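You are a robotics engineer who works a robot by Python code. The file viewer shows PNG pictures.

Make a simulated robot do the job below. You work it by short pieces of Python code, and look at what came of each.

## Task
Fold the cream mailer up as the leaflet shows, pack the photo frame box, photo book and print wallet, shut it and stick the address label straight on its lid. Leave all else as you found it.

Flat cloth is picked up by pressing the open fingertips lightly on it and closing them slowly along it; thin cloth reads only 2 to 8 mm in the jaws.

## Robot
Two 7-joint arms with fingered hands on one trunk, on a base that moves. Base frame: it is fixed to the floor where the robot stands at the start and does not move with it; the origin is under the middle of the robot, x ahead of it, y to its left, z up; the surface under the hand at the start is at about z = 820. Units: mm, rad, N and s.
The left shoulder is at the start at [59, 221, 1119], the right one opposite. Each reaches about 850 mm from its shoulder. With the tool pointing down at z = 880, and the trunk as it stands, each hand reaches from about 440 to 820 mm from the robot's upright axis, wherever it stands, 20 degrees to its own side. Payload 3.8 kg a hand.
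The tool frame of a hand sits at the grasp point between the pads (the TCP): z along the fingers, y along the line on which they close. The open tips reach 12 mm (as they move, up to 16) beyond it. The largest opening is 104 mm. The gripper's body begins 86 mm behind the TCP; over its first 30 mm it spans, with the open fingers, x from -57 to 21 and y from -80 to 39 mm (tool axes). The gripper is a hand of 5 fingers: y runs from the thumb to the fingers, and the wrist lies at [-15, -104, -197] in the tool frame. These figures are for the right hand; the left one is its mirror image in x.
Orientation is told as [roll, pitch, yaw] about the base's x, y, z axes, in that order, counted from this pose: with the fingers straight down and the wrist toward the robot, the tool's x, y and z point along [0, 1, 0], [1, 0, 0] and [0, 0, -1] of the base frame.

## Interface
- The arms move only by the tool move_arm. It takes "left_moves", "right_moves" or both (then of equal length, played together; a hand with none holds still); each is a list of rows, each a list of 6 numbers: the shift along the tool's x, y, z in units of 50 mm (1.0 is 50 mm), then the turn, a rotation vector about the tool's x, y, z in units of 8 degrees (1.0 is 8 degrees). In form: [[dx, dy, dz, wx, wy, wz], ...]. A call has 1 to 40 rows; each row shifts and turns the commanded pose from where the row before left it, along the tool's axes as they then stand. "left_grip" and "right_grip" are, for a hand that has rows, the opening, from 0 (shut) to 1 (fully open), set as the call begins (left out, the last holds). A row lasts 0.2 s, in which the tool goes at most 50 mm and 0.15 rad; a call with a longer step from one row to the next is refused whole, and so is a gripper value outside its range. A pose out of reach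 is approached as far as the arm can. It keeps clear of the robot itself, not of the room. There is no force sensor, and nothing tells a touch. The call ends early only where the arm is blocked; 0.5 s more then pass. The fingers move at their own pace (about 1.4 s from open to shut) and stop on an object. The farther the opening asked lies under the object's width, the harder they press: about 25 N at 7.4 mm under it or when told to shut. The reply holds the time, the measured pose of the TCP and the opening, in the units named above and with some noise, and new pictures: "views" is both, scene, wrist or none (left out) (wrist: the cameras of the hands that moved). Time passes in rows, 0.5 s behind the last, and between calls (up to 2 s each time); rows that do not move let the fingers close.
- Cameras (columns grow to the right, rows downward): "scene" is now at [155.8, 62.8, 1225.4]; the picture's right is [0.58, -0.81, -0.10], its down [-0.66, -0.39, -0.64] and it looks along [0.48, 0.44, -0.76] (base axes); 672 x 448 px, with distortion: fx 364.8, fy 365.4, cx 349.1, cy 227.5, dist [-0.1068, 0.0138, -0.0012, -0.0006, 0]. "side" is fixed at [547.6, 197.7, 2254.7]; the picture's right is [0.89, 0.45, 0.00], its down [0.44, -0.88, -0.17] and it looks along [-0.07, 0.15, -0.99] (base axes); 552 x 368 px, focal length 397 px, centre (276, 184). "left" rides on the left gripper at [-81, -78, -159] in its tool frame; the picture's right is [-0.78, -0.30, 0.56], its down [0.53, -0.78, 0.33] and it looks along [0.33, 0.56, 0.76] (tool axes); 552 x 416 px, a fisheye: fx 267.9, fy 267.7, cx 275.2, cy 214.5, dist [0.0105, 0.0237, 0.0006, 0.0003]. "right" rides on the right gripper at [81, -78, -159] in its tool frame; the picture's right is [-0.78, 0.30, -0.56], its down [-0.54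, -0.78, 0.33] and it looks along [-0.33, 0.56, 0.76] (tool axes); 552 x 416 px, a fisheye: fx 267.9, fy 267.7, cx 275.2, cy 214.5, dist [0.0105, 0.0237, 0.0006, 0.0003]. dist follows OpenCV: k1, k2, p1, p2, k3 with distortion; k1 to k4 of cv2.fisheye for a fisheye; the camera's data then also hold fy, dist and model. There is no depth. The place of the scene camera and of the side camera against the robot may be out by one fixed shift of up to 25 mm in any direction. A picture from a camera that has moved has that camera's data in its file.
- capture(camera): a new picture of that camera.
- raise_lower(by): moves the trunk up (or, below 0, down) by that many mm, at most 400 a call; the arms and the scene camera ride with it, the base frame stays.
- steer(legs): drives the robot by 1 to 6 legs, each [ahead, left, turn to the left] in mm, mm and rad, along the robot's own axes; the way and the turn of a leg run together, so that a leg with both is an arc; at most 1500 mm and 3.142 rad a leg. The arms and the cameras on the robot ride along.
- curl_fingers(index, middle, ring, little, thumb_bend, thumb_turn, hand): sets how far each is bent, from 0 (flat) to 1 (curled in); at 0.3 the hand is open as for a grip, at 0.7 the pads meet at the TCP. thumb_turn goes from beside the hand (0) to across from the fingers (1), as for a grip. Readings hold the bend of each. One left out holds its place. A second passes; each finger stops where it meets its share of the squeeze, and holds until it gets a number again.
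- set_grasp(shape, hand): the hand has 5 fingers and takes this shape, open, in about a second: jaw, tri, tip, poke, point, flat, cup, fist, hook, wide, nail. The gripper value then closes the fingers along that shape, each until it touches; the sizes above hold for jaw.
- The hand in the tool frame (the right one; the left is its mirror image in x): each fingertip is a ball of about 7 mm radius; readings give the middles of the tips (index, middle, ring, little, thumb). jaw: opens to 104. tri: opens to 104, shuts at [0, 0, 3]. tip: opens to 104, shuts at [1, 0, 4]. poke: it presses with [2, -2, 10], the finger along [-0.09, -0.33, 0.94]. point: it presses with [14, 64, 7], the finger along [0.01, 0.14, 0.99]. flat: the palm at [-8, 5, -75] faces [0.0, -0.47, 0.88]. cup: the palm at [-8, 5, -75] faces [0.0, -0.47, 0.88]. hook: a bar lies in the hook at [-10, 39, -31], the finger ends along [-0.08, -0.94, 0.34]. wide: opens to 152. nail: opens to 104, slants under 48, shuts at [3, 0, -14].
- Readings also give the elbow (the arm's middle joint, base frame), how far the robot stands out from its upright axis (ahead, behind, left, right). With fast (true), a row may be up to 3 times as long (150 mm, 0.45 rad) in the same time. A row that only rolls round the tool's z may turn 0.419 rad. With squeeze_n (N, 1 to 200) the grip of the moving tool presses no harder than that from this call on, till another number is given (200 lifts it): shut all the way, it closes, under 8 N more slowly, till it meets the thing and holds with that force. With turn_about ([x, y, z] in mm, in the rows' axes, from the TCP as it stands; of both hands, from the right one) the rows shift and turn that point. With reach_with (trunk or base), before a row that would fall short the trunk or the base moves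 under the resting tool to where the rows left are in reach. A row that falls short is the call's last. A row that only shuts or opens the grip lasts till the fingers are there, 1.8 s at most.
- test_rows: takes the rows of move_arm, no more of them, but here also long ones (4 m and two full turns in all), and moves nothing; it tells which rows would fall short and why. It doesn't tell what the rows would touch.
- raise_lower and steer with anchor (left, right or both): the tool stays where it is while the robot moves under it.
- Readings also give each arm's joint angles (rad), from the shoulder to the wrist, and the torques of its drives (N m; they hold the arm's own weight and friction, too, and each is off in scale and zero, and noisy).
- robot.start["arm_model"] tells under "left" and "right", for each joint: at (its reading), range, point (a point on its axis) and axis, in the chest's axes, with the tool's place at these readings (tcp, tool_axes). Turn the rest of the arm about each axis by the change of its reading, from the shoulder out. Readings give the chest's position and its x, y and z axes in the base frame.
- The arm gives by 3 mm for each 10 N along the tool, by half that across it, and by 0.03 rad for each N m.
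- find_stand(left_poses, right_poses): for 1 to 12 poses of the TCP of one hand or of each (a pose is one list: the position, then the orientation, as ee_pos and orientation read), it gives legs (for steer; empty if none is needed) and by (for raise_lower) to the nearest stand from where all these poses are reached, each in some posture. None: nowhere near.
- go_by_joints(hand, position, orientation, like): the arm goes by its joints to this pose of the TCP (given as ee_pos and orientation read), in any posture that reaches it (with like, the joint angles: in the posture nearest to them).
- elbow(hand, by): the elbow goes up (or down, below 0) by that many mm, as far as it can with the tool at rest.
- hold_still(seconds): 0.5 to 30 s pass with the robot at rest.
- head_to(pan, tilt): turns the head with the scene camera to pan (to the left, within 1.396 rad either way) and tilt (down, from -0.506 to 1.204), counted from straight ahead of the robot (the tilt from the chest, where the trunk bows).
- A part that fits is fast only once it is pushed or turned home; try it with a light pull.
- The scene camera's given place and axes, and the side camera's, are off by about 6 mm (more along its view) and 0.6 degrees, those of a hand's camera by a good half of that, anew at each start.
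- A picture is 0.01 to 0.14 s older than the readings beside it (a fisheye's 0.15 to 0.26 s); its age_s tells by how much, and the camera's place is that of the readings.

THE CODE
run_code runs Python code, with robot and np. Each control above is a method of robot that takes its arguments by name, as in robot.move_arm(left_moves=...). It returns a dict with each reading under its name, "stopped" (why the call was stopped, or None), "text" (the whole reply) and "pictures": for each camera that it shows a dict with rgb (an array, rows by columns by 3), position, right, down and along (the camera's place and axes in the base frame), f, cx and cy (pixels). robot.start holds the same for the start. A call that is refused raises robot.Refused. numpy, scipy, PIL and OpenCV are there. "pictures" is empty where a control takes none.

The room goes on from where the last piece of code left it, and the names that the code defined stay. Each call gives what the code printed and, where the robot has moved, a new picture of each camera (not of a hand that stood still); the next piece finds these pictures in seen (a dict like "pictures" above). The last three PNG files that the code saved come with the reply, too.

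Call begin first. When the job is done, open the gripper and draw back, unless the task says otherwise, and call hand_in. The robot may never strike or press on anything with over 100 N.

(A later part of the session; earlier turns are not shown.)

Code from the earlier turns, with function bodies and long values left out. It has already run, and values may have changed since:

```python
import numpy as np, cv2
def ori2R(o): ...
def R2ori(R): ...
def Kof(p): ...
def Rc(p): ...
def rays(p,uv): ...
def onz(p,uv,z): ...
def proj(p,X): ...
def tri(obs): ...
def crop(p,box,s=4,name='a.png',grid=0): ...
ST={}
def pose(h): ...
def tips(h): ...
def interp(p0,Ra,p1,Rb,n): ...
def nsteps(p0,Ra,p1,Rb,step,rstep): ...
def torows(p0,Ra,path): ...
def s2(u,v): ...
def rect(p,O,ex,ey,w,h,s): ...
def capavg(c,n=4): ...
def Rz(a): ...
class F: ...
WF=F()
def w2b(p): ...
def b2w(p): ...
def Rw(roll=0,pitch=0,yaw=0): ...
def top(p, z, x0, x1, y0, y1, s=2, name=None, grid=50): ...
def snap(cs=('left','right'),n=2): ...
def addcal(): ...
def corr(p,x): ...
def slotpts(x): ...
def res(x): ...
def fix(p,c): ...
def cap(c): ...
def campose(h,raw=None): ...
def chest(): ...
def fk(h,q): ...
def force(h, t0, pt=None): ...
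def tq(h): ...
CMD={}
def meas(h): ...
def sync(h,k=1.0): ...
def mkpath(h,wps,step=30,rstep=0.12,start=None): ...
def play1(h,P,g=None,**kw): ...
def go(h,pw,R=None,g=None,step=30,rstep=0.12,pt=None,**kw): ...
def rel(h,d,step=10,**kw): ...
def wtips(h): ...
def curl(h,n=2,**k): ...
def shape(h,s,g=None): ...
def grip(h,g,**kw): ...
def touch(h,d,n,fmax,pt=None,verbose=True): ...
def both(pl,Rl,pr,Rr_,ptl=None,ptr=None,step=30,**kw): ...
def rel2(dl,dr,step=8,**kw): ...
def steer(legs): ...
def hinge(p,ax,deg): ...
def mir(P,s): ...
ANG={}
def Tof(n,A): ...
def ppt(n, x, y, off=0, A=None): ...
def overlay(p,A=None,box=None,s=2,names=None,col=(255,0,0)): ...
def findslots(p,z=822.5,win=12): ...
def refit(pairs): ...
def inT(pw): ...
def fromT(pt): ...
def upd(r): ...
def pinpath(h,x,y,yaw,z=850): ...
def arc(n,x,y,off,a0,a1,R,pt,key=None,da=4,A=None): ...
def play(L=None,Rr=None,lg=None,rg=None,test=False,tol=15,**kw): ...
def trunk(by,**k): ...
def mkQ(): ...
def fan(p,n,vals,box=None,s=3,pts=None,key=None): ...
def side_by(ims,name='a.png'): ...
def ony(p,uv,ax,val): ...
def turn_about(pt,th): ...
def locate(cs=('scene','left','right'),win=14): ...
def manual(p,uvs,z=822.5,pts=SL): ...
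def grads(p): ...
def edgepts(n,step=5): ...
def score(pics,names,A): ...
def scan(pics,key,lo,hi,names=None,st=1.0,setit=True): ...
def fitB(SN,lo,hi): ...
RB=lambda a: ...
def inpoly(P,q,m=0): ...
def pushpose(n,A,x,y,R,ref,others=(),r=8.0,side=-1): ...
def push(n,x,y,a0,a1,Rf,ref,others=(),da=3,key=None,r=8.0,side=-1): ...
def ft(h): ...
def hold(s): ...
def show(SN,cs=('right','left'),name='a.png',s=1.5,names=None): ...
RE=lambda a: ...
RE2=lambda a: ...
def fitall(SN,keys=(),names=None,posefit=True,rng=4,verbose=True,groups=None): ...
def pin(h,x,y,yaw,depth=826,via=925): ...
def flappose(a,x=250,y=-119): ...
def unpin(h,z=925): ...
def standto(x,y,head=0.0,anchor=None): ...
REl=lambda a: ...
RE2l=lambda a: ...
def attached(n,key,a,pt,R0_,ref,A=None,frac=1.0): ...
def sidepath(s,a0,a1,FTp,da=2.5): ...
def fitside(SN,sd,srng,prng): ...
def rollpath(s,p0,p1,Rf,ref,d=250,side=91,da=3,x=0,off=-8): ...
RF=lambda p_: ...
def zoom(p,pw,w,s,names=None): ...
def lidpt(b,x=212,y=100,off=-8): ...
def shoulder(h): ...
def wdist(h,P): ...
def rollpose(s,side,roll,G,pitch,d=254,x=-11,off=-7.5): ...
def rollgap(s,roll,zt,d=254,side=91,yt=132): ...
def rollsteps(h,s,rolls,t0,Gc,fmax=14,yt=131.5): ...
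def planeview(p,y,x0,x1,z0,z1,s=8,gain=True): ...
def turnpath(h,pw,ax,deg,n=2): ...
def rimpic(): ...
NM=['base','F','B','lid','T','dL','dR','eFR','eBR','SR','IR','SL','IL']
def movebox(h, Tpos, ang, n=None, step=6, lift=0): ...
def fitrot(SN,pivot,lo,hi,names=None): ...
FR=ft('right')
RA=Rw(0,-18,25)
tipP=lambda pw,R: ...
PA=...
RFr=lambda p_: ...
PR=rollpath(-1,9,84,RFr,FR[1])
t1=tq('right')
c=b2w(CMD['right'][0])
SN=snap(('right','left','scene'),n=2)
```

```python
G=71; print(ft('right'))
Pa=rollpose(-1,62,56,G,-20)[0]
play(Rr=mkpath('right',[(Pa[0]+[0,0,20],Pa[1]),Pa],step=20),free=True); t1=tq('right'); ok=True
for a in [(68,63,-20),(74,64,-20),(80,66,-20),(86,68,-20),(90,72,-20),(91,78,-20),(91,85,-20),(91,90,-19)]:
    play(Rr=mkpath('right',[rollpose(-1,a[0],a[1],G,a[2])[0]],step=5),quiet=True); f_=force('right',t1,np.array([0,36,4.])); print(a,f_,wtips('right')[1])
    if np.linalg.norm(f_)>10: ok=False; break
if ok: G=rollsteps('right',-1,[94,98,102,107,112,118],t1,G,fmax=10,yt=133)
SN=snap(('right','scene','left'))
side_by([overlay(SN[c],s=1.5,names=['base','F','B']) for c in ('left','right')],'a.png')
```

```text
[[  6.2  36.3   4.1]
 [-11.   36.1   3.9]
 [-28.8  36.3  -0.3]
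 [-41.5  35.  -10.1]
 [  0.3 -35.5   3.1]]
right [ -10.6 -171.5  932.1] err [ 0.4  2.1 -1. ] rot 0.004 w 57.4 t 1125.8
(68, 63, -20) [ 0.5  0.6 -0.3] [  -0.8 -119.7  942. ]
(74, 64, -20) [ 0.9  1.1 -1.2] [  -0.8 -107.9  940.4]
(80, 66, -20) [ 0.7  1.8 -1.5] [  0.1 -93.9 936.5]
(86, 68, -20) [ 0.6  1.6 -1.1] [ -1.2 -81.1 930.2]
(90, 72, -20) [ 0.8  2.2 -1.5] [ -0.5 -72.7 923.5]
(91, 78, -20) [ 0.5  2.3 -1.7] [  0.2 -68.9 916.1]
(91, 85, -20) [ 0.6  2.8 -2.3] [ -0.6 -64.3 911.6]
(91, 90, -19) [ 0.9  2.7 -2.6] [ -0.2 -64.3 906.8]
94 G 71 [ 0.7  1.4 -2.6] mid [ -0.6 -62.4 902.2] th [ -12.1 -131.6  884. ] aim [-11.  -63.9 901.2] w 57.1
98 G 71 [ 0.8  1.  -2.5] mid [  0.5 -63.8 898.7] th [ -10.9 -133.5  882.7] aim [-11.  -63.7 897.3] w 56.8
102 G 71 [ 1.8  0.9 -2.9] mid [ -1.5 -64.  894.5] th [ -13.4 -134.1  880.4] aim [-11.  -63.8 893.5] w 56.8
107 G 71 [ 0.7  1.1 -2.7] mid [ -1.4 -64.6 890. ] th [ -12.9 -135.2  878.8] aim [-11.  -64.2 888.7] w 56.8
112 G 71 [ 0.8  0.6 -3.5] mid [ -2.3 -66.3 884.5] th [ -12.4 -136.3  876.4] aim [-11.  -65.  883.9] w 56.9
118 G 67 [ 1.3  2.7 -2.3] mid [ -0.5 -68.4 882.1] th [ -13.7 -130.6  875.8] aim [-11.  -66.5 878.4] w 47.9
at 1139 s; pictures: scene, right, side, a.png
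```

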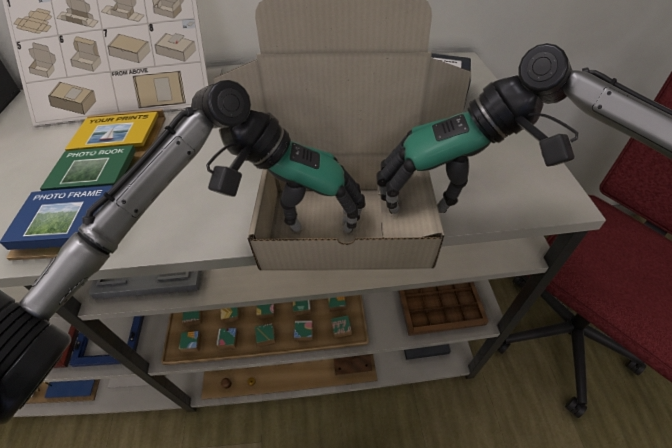

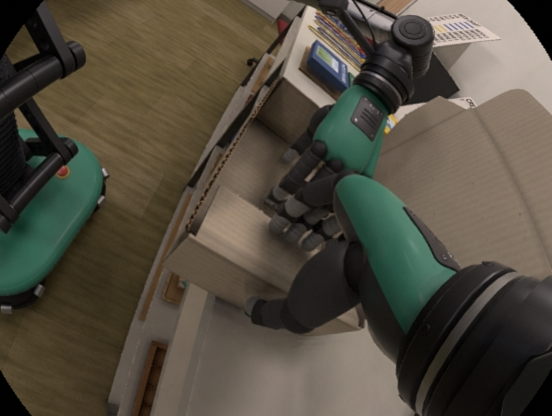

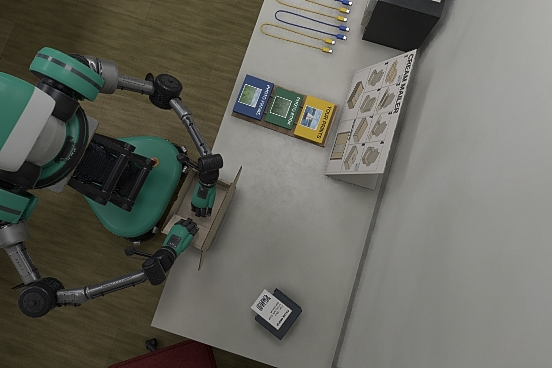

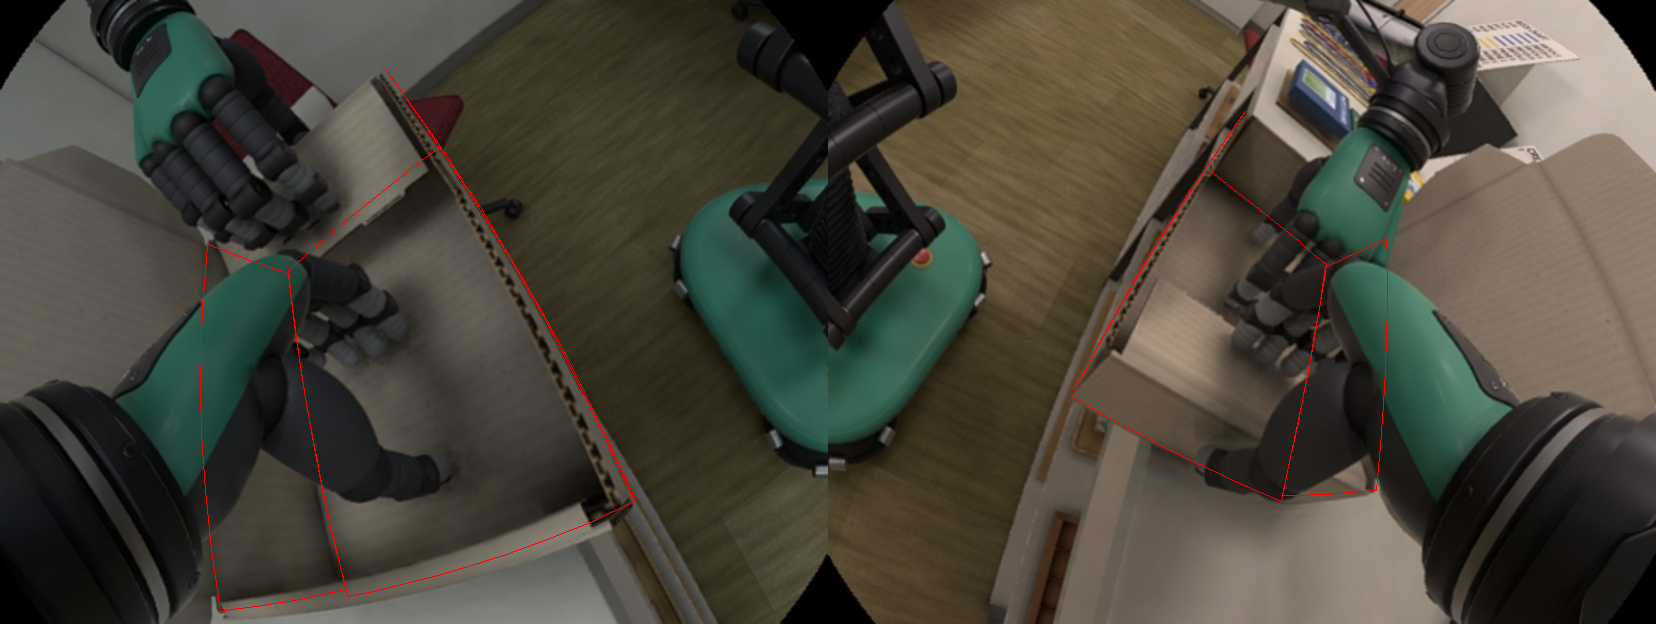

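```python
G=rollsteps('right',-1,[126,134,142,150,157,164],t1,G,yt=133.5)
for dy,dz,g in((-2.0,0,0.17),(-2.5,-1,0.11),(-1.0,-2,0.0)):
    rel('right',[0,dy,dz],g=g,quiet=True,squeeze_n=10); hold(1); T_=wtips('right'); print(force('right',t1),T_[[0,1,2,4],1],T_[1,2],ST['right_width'])
SN=snap(('right','left'),n=8)
planeview(SN['left'],-115.5,-95,95,805,910,8).save('a.png')
```

```text
126 G 67 [ 1.4  0.9 -4.1] mid [ -1.5 -67.8 873.1] th [ -12.  -137.2  869.6] aim [-11.  -69.4 871.3] w 52.9
134 G 60 [ 1.5  0.2 -3.4] mid [  1.4 -71.2 865.4] th [ -11.5 -131.   863.5] aim [-11.  -73.2 864.7] w 46.0
142 G 56 [ 1.2  0.8 -3.7] mid [ -0.  -76.7 861.6] th [ -10.9 -129.5  861.6] aim [-11.  -77.8 858.7] w 41.9
150 G 50 [ 1.4  3.2 -4.7] mid [  0.2 -84.4 856.6] th [ -10.5 -129.5  857.6] aim [-11.  -83.3 853.4] w 35.7
157 G 45 [ 1.2  4.7 -5.2] mid [ -0.4 -89.3 852.8] th [ -11.8 -129.5  853.8] aim [-11.  -88.5 849.5] w 31.0
164 G 39 [ 1.   2.2 -7.7] mid [ -0.3 -93.7 851.8] th [ -11.5 -128.4  852.1] aim [-11.  -94.2 846.2] w 25.3
[ 1.  -1.5 -7.8] [ -94.4  -93.9  -94.4 -129.4] 851.0252236577589 25.8
[ 1.2 -4.5 -9. ] [ -96.4  -94.8  -96.3 -129.4] 851.1783361281099 25.6
[  0.4  -5.9 -10.4] [ -95.6  -94.1  -94.7 -129.7] 850.926032988395 27.4
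at 1149 s; pictures: scene, right, side, a.png
```

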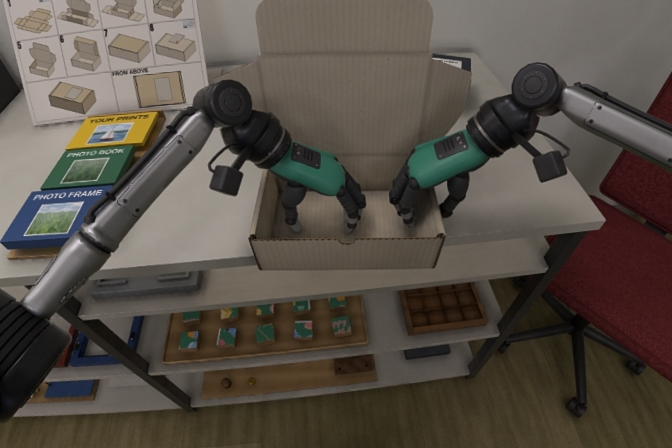

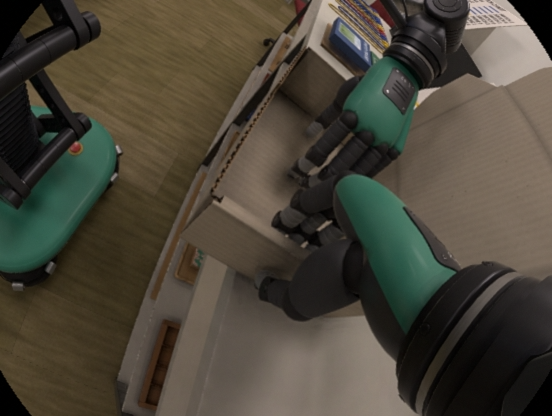

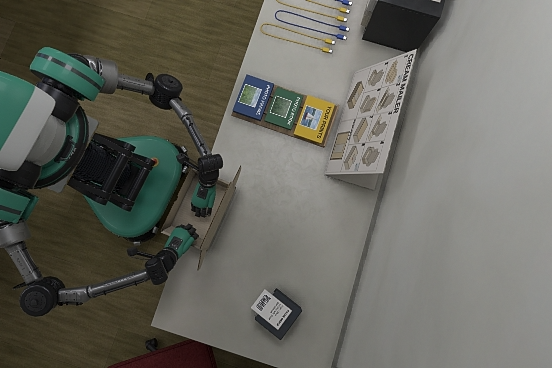

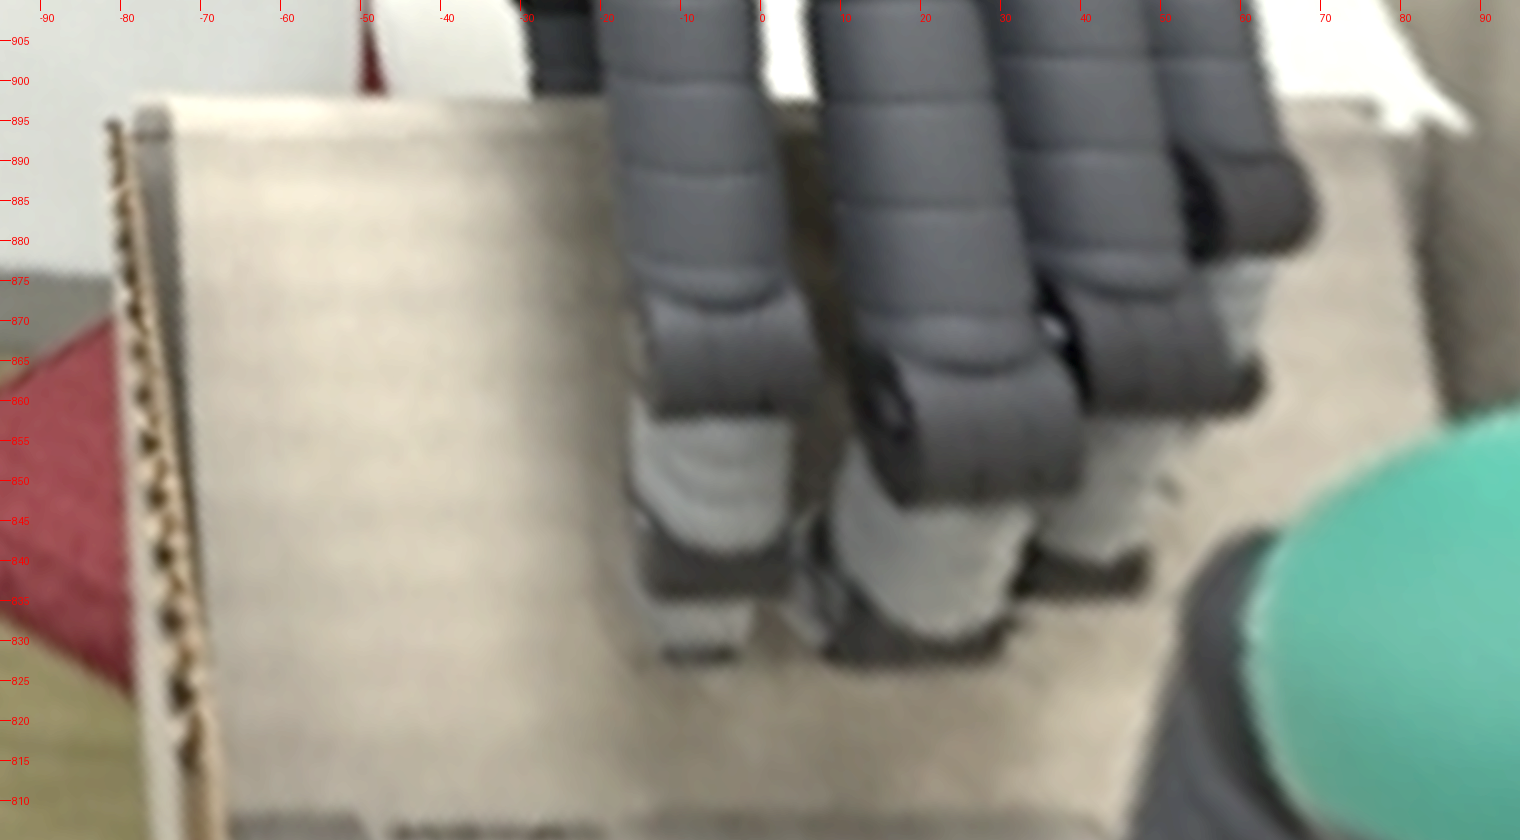

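```python
rel('right',[0,1,6],step=3,quiet=True); print(force('right',t1),ST['right_width'])
grip('right',0.0,squeeze_n=18); hold(1.5); T_=wtips('right'); print(force('right',t1),T_[[0,1,2,4],1],T_[1,2],ST['right_width'])
SN=snap(('right','left'),n=8)
planeview(SN['left'],-115.5,-95,95,800,905,8).save('a.png')
```

```text
[ 0.6 -4.5 -3.2] 27.6
[-0.4 -4.6 -3.2] [ -96.3  -96.3  -96.7 -130.4] 852.7406090890931 23.4
at 1153 s; pictures: scene, right, side, a.png
```

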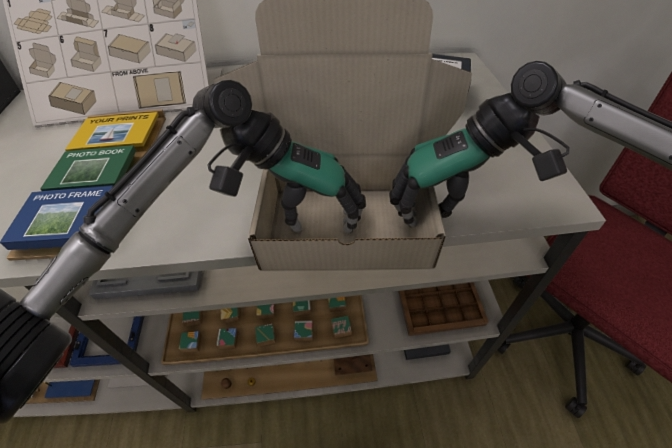

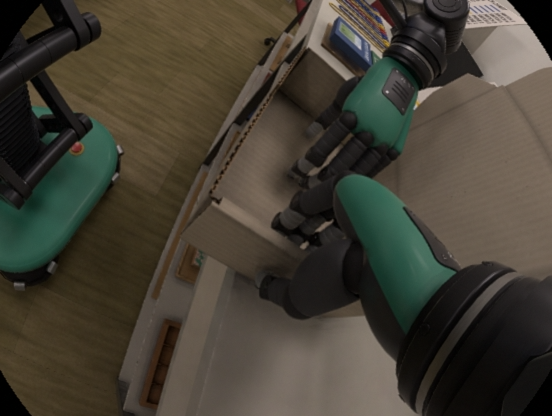

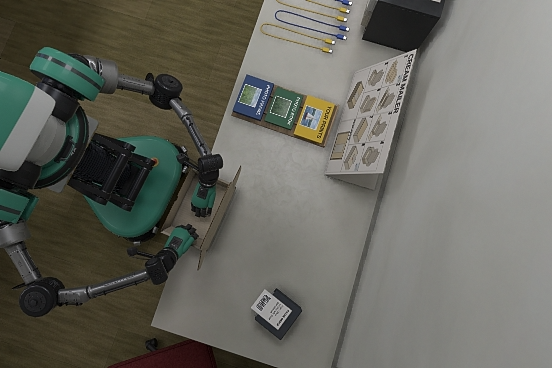

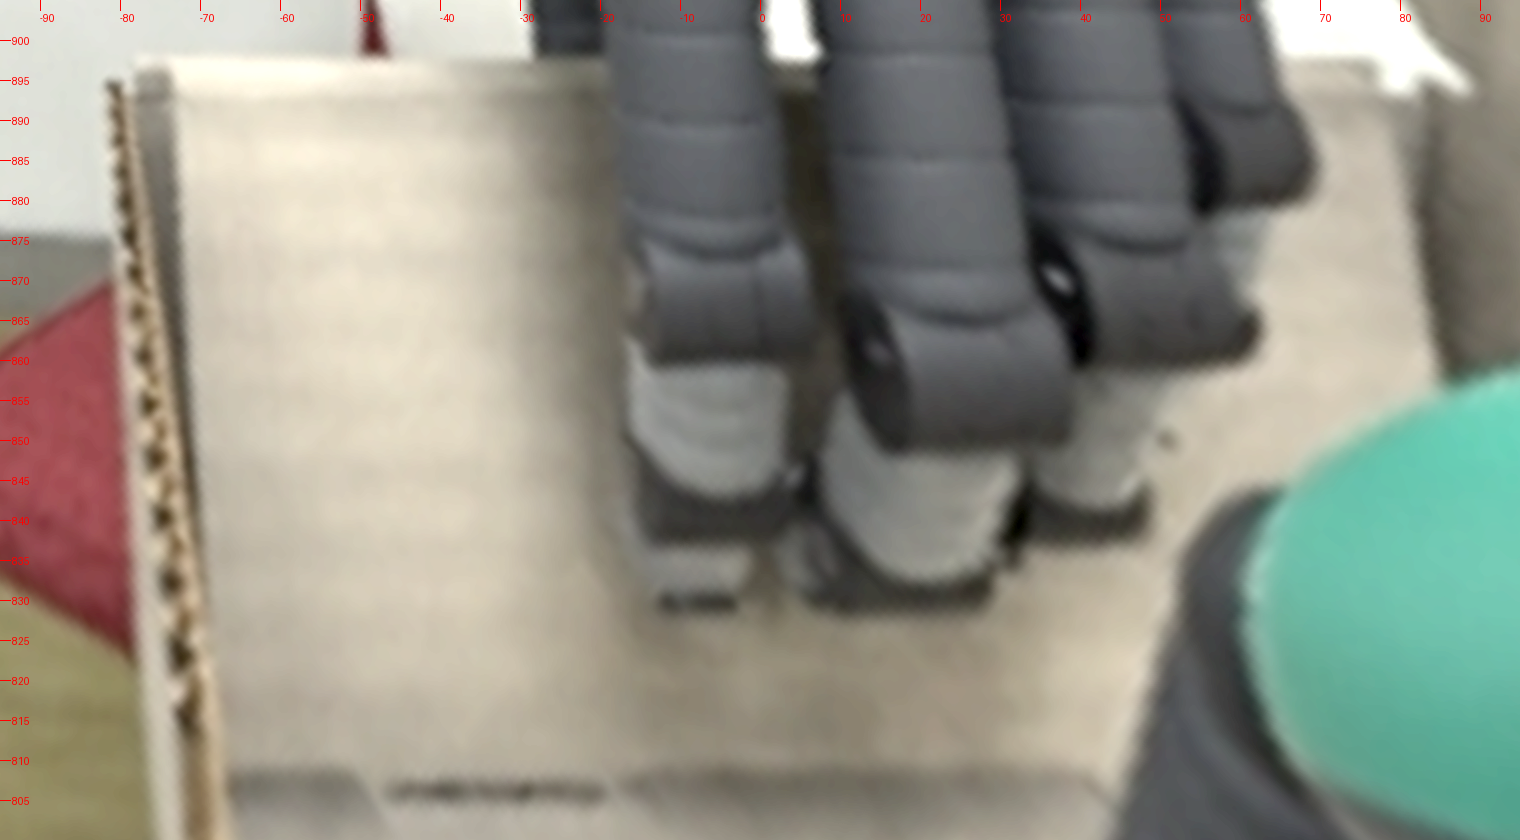

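```python
grip('right',0.0,squeeze_n=25); hold(0.5); print(ST['right_width'])
th=wtips('right')[4]
for i in range(6):
    P=turnpath('right',th,[1,0,0],2.5,1); P=[(P[0][0]+[0,0,1.0],P[0][1])]
    play(Rr=P,quiet=True); T_=wtips('right'); print(i,force('right',t1),T_[[0,1,2,4],1],T_[[1,4],2],ST['right_width'])
    if abs(T_[1,1])>104: break
hold(1); T_=wtips('right'); print(force('right',t1),T_[[0,1,2,4],1],T_[[1,4],2],ST['right_width'])
SN=snap(('right','left'),n=8)
planeview(SN['left'],-115.5,-95,95,800,905,8).save('a.png')
```

```text
21.4
0 [-0.1 -1.6  0.4] [-102.7 -101.2 -101.8 -129.6] [851.3 851.9] 21.0
1 [1.6 2.8 6.1] [-105.6 -106.  -105.9 -130. ] [857.6 855.2] 15.2
[0.3 3.4 5.9] [-110.4 -110.4 -108.  -128.7] [856.2 855.6] 8.0
at 1158 s; pictures: scene, right, side, a.png
```

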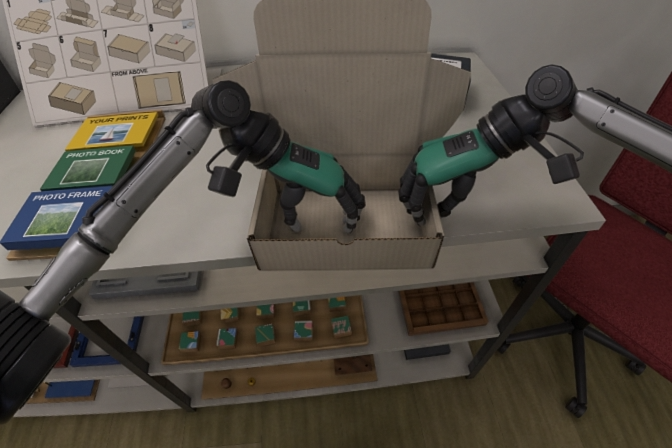

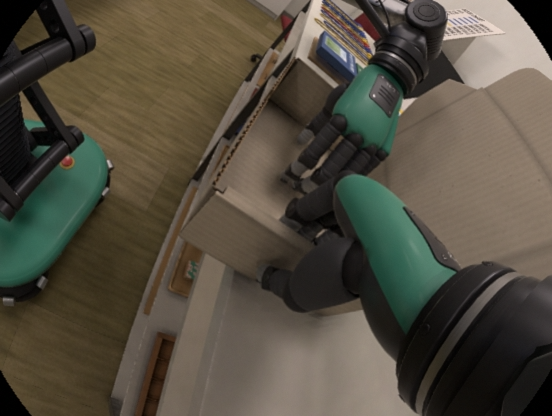

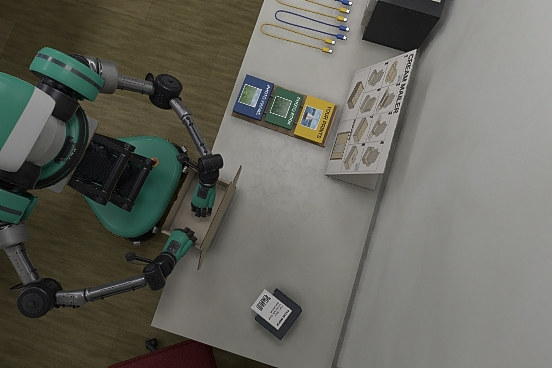

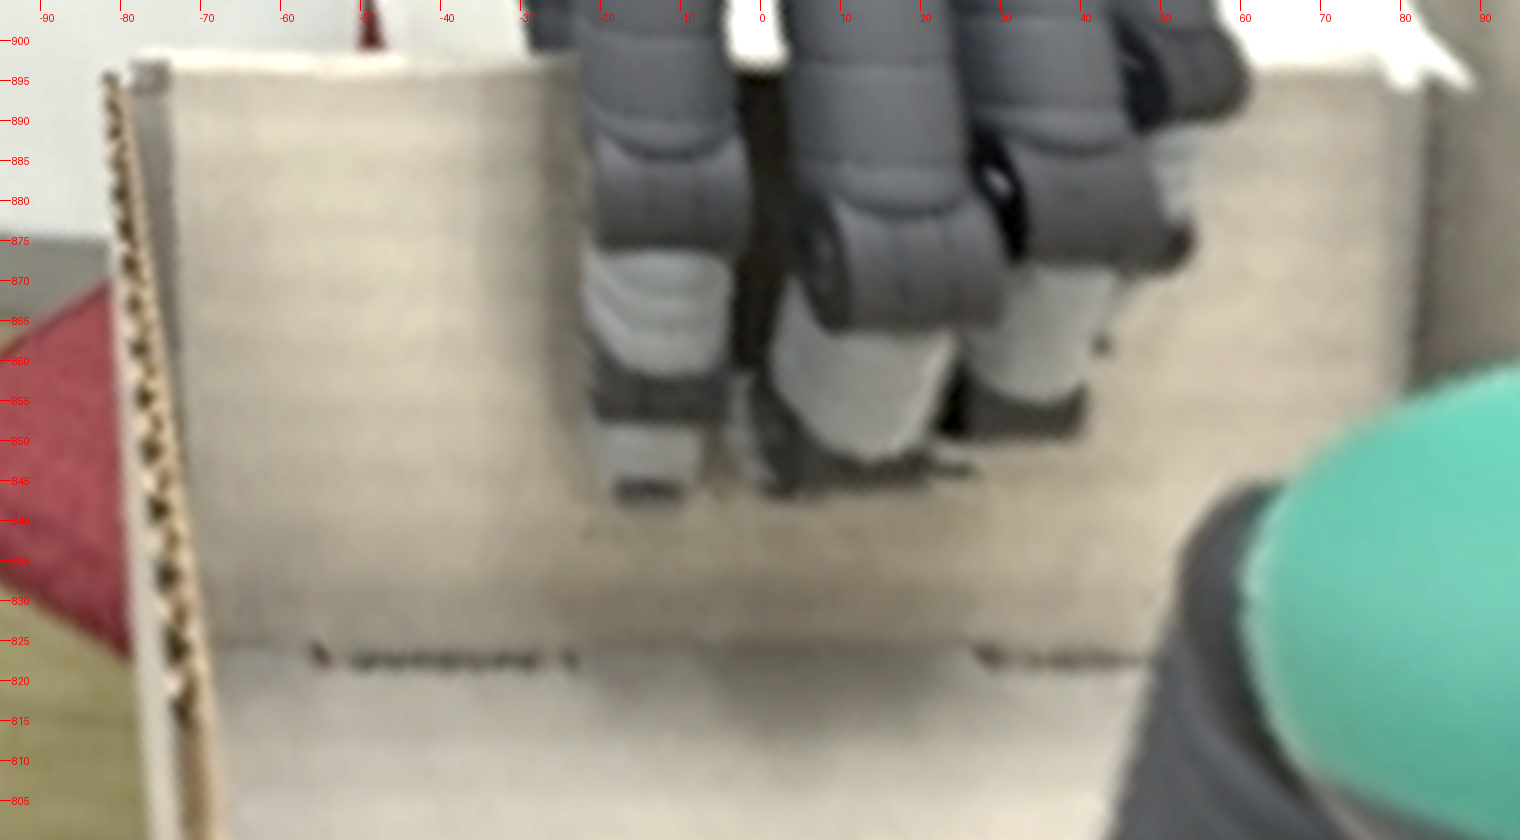

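```python
th=wtips('right')[4]
P=turnpath('right',th,[1,0,0],-7,3); P=[(p+np.array([0,0,-2.0*(i+1)])+Rz(WF.a)@[0,-0.7*(i+1),0],R) for i,(p,R) in enumerate(P)]
play(Rr=P,quiet=True); print(force('right',t1),wtips('right')[[1,4]].ravel(),ST['right_width'])
ims=[]
for q in (12,7,5):
    rel('right',[0,0,-2],g=0.0,squeeze_n=q,quiet=True); hold(2); print(q,force('right',t1),wtips('right')[[1,4]].ravel(),ST['right_width'])
    ims.append(planeview(snap(('left',),n=6)['left'],-115.5,-85,-20,812,905,8))
side_by(ims,'a.png')
```

```text
[ 1.4 -0.1 -5.8] [   1.4 -110.5  852.1  -11.  -129.   853.9] 7.8
12 [ 4.2  0.7 -9.7] [   1.3 -110.5  851.6  -10.6 -130.5  851.6] 8.7
7 [ 2.7  1.  -6.3] [  -0.8 -109.   848.4  -10.9 -129.4  847.9] 9.0
5 [ 1.7  2.2 -4.6] [   0.6 -109.6  845.6   -9.8 -130.3  846.6] 9.3
at 1168 s; pictures: scene, right, side, a.png
```

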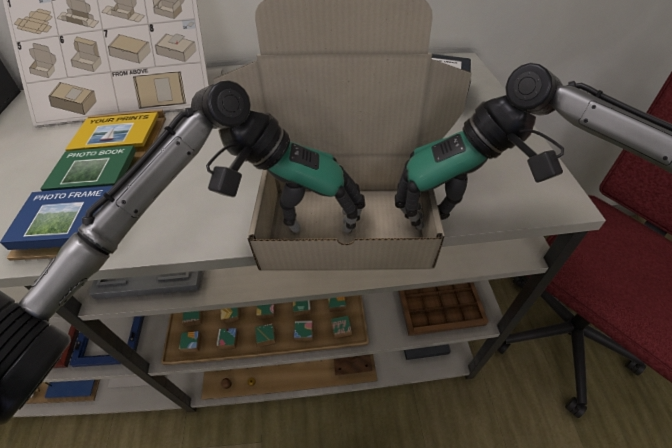

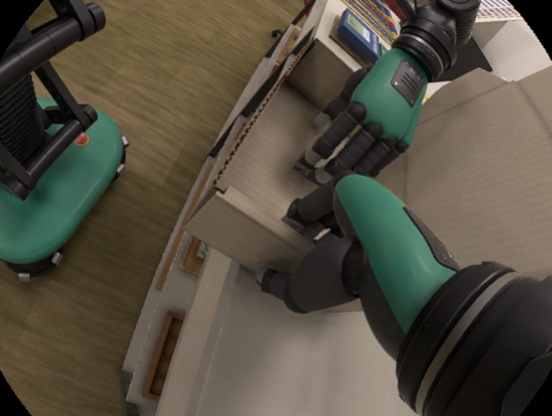

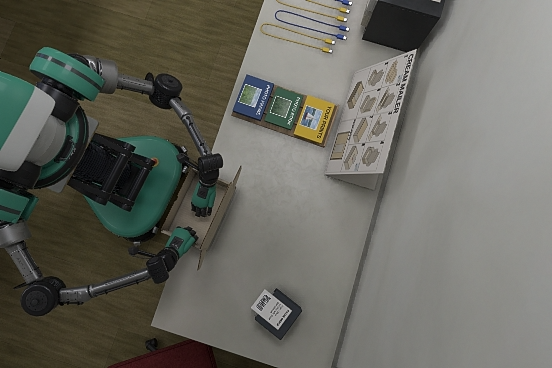

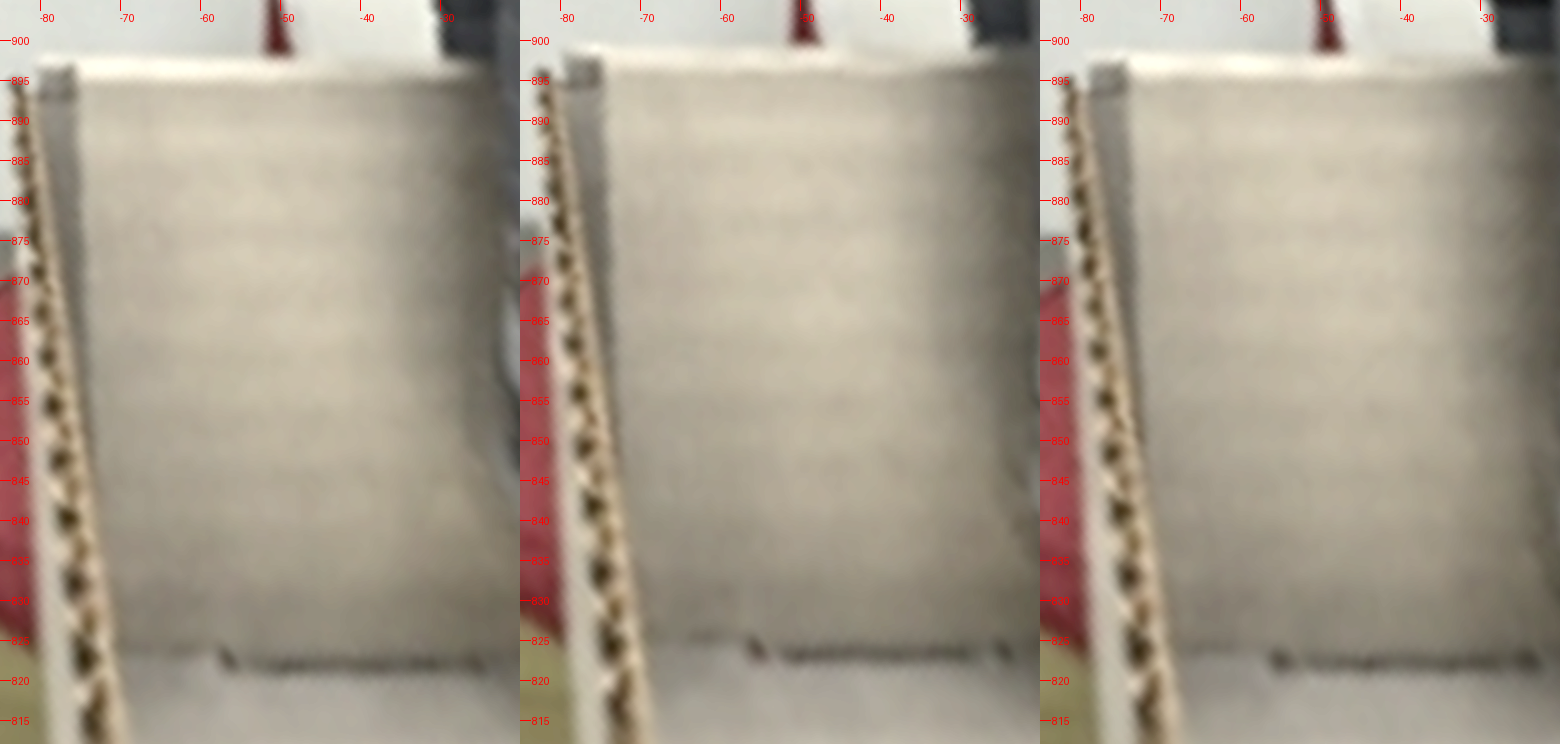

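```python
grip('right',0.0,squeeze_n=12); rel('right',[0,-1,2],quiet=True)
unpin('left',930)
go('left',[-15,119.5,932],Rw(0,0,-90),g=0.35,step=25,quiet=True,free=True)
go('left',[-15,119.5,858],step=12,free=True)
grip('left',0.0,squeeze_n=12); hold(1); print(ST['left_width'],wtips('left')[[1,4]])
movebox(['left','right'],(-85,-50),0.0,step=6); hold(0.5)
ANG.update(SR=90,rR=90,IR=90,eFR=90,eBR=90)
NM=['base','F','B','lid','T','dL','dR','SR','IR','SL','IL']
SN=snap(('right','left','scene'),n=3)
fitall(SN,['F','B','lid'],names=NM,posefit=True,rng=4)
side_by([overlay(SN[c],s=1.5,names=NM) for c in ('left','right')],'a.png')
```

```text
left [-16.3 118.3 857.8] err [-1.3 -1.2 -0.2] rot 0.002 w 35.6 t 1175.8
5.4 [[ -4.9 111.6 852. ]
 [-16.3 131.1 853.2]]
left [ 38.  124.8 857.9] err [-0.3  0.   0.1] rot 0.008 w 4.3 t 1181.0
right [  69.  -111.7  848.5] err [0.3 2.2 3.5] rot 0.007 w 7.4 t 1181.0
fit 0.88->1.16 d [4. 2.] -0.028 {'F': 84.5, 'B': 84.0, 'lid': 2.0} T [-81. -48.] -0.027
at 1182 s; pictures: scene, right, left, side, a.png
```

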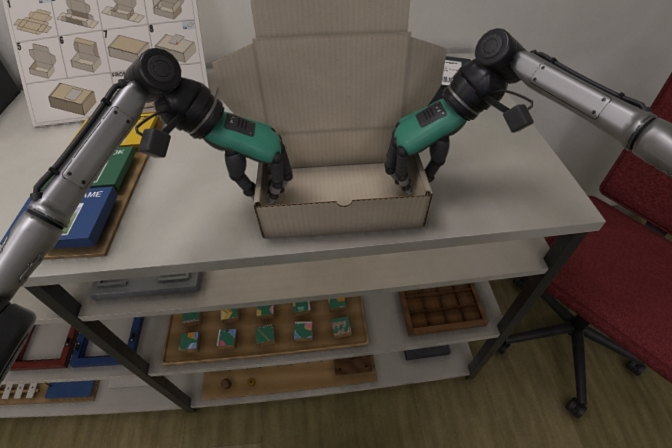

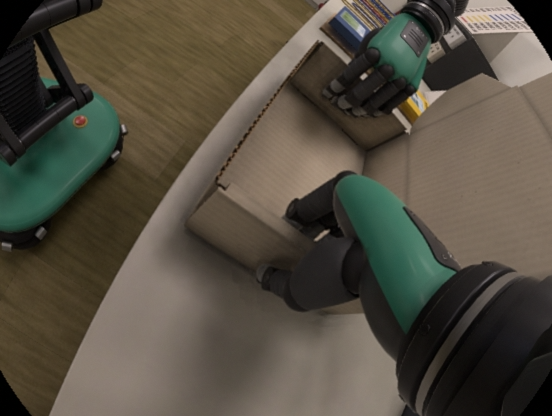

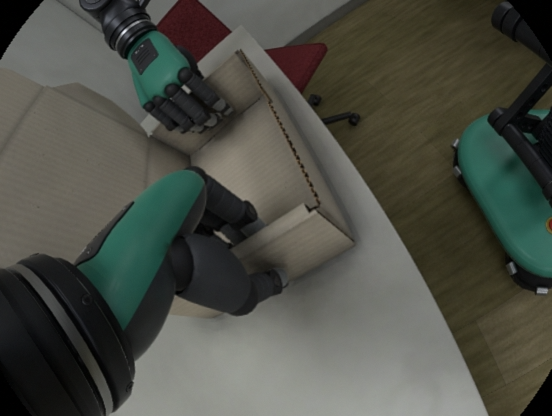

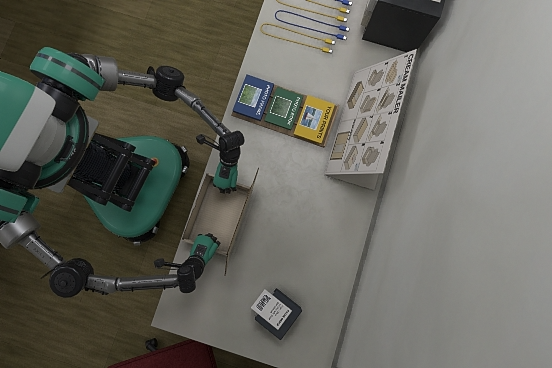

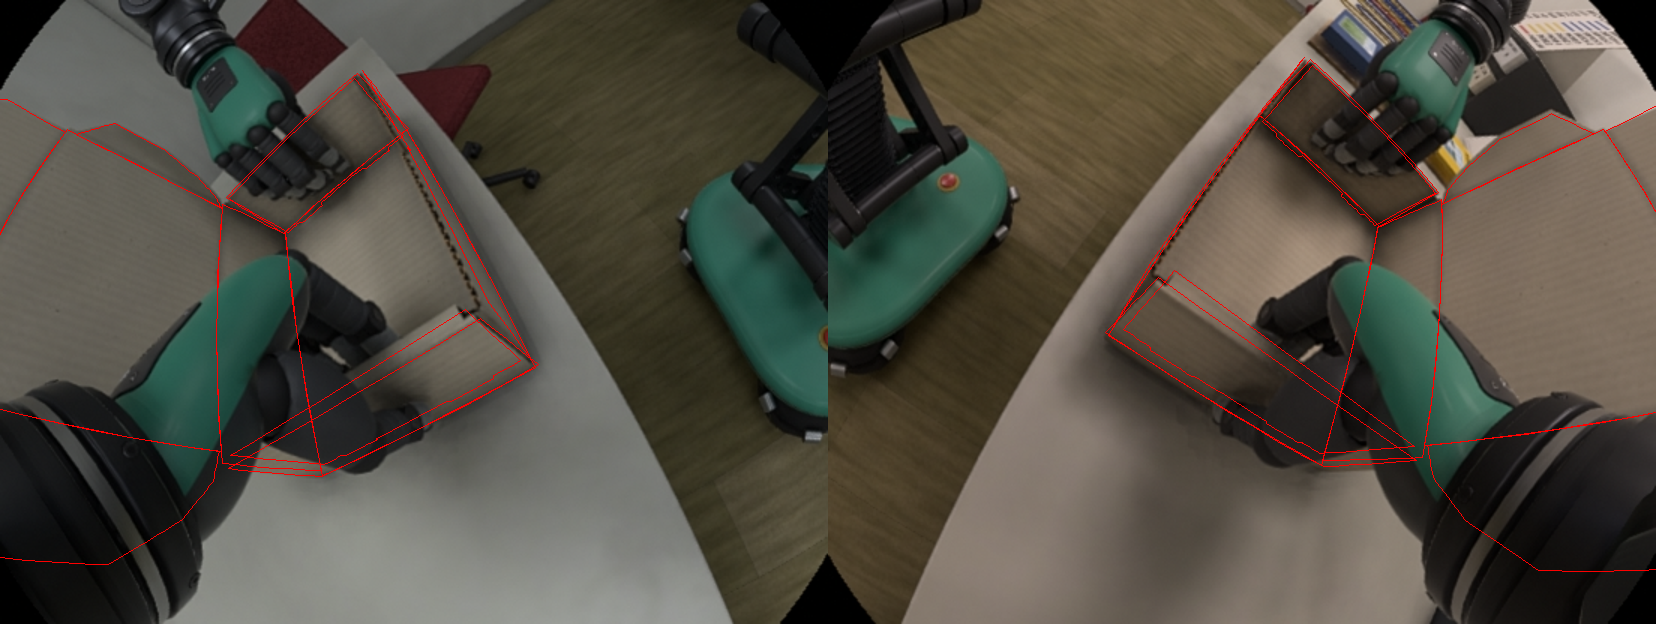

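```python
grip('left',0.35,squeeze_n=200); hold(1.5); sync('left')
c=b2w(CMD['left'][0]); 
play(L=mkpath('left',[(w2b([c[0],c[1],930]),None,14),(w2b([-90,20,950]),Rw(0,0,-35))]),free=True)
shape('left','point'); hold(3); FPl=ft('left'); print(FPl)
SN=snap(('right','left','scene'),n=3)
fitall(SN,['F','B','lid','SL','SR'],names=NM,posefit=True,rng=4)
side_by([overlay(SN[c],s=1.5,names=NM) for c in ('left','right')],'a.png'); print(wtips('right'),force('right',t1))
```

```text
left [-91.   18.6 950.8] err [-1.  -1.4  0.8] rot 0.009 w 34.2 t 1188.5
[[-14.2  63.4   0.4]
 [  9.   -6.5 -56.4]
 [ 24.3 -10.7 -62.9]
 [ 36.7 -10.  -65.7]
 [-18.2  31.6 -27.5]]
fit 1.21->1.29 d [ 1.  -0.8] -0.009 {'F': 84.5, 'B': 84.0, 'lid': 1.3, 'SL': 88.5, 'SR': 89.0} T [-80.  -48.8] -0.036
[[ -17.6 -111.6  844.4]
 [  -0.7 -112.5  846.5]
 [  16.3 -111.1  848.6]
 [  29.6 -109.7  859.8]
 [ -12.  -131.3  845.7]] [ 1.   0.4 -1.7]
at 1194 s; pictures: scene, left, side, a.png
```

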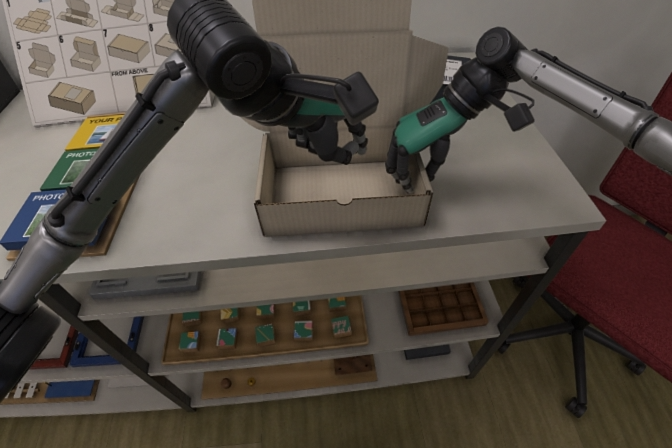

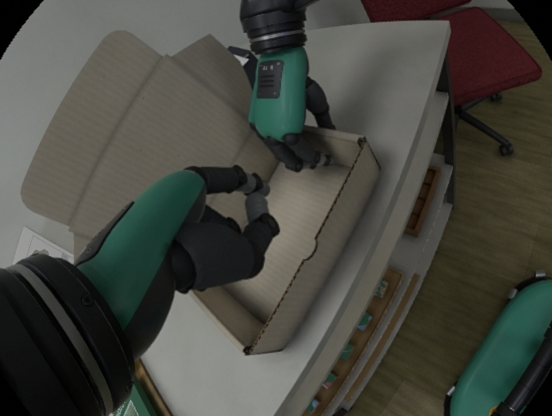

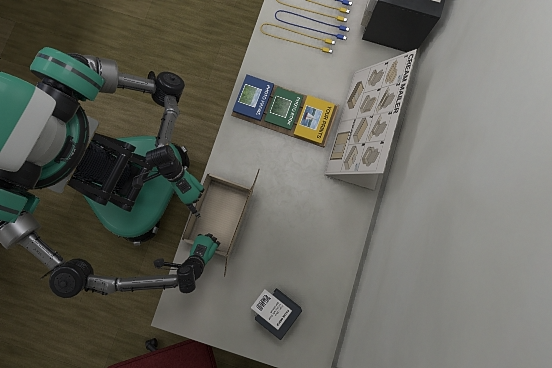

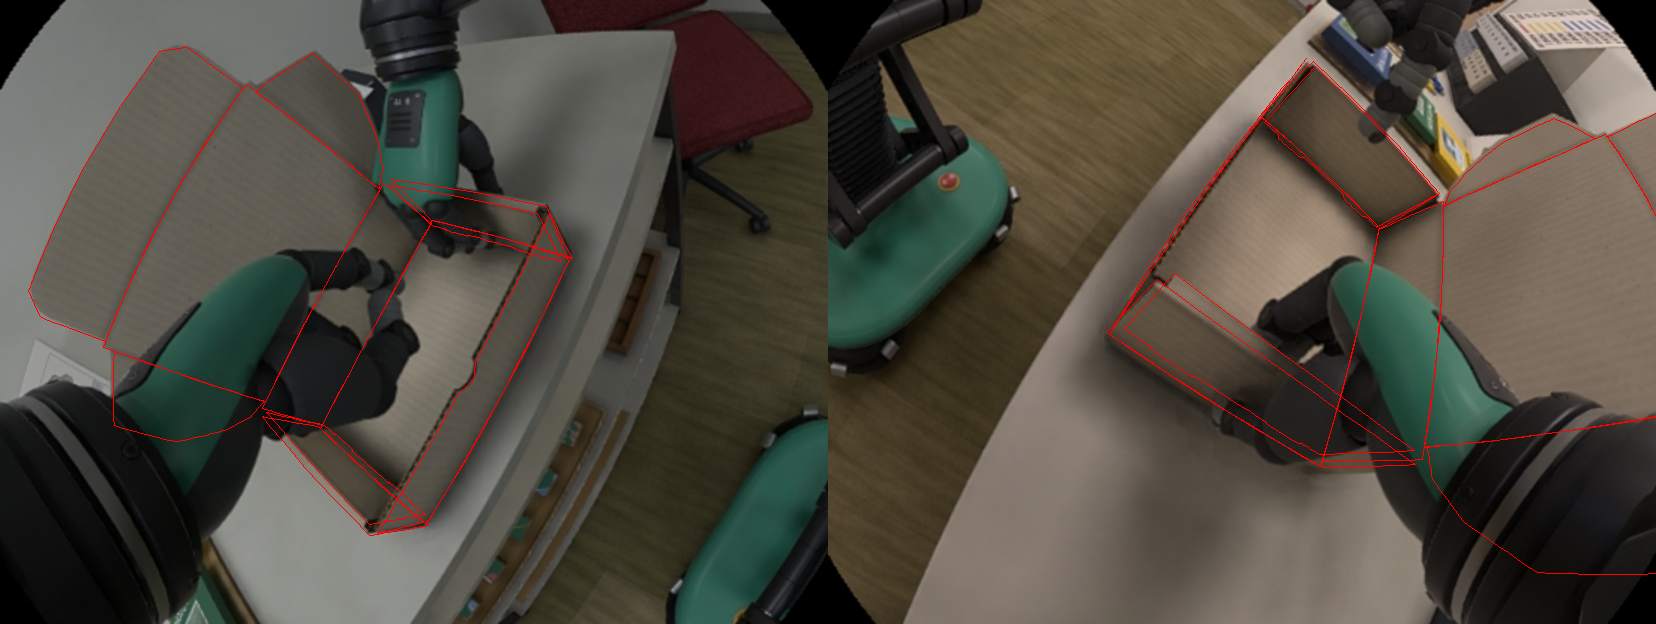

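```python
Rp=Rw(0,-12,-25); FPl=ft('left')
P=mkpath('left',[(w2b([-64,-90,945])-Rp@FPl[0],Rp,20),(w2b([-57,-120,925])-Rp@FPl[0],Rp,10),(w2b([-56,-120,910])-Rp@FPl[0],Rp,5)])
play(L=P,free=True); t2=tq('left'); print(wtips('left')[0])
grip('right',0.0,squeeze_n=4); hold(1)
def rimpicR(): return zoom(snap(('right',),n=4)['right'],[-70,-121,895],30,9)
ims=[rimpicR()]
for i in range(14):
    rel('left',[0,0,-2.2],quiet=True,tol=30); f_=force('left',t2,FPl[0]); print(i,f_,wtips('left')[0],ST['right_width'])
    if i==7: ims.append(rimpicR())
    if f_[2]<-22 or abs(wtips('left')[0][1]+120.5)>4.5: break
hold(3); ims.append(rimpicR()); side_by(ims,'a.png')
```

```text
left [-105.9  -80.7  893.9] err [ 0.4  0.1 -3.3] rot 0.007 w 0.0 t 1196.9
[ -55.7 -120.   906.5]
0 [-1.5  1.   0.7] [ -57.2 -119.8  905.5] 6.7
1 [-0.1 -0.1 -0.2] [ -55.8 -120.   903.1] 6.7
2 [-0.  -0.1 -0.8] [ -57.1 -119.7  903.4] 6.7
3 [-0.7  1.2 -1.7] [ -56.7 -119.9  903.4] 6.7
4 [-0.3  0.3 -4. ] [ -55.5 -120.   901.9] 6.7
5 [-0.1  0.6 -6. ] [ -56.5 -120.6  901.1] 6.7
6 [-0.4  1.  -8.5] [ -57.4 -120.   903.1] 6.7
7 [ -0.4   0.8 -10.8] [ -56.8 -118.6  900.9] 6.7
8 [ -1.1   0.3 -13.4] [ -56.3 -120.   901.1] 6.7
9 [  0.3  -0.3 -15.8] [ -56.6 -120.8  901. ] 6.7
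10 [ -1.4   0.7 -17.4] [ -54.4 -121.   898.4] 6.6
11 [ -0.7  -0.4 -19.4] [ -57.3 -120.9  900. ] 6.6
12 [ -0.6  -0.5 -22.1] [ -56.2 -121.4  899.9] 7.7
at 1211 s; pictures: scene, left, side, a.png
```

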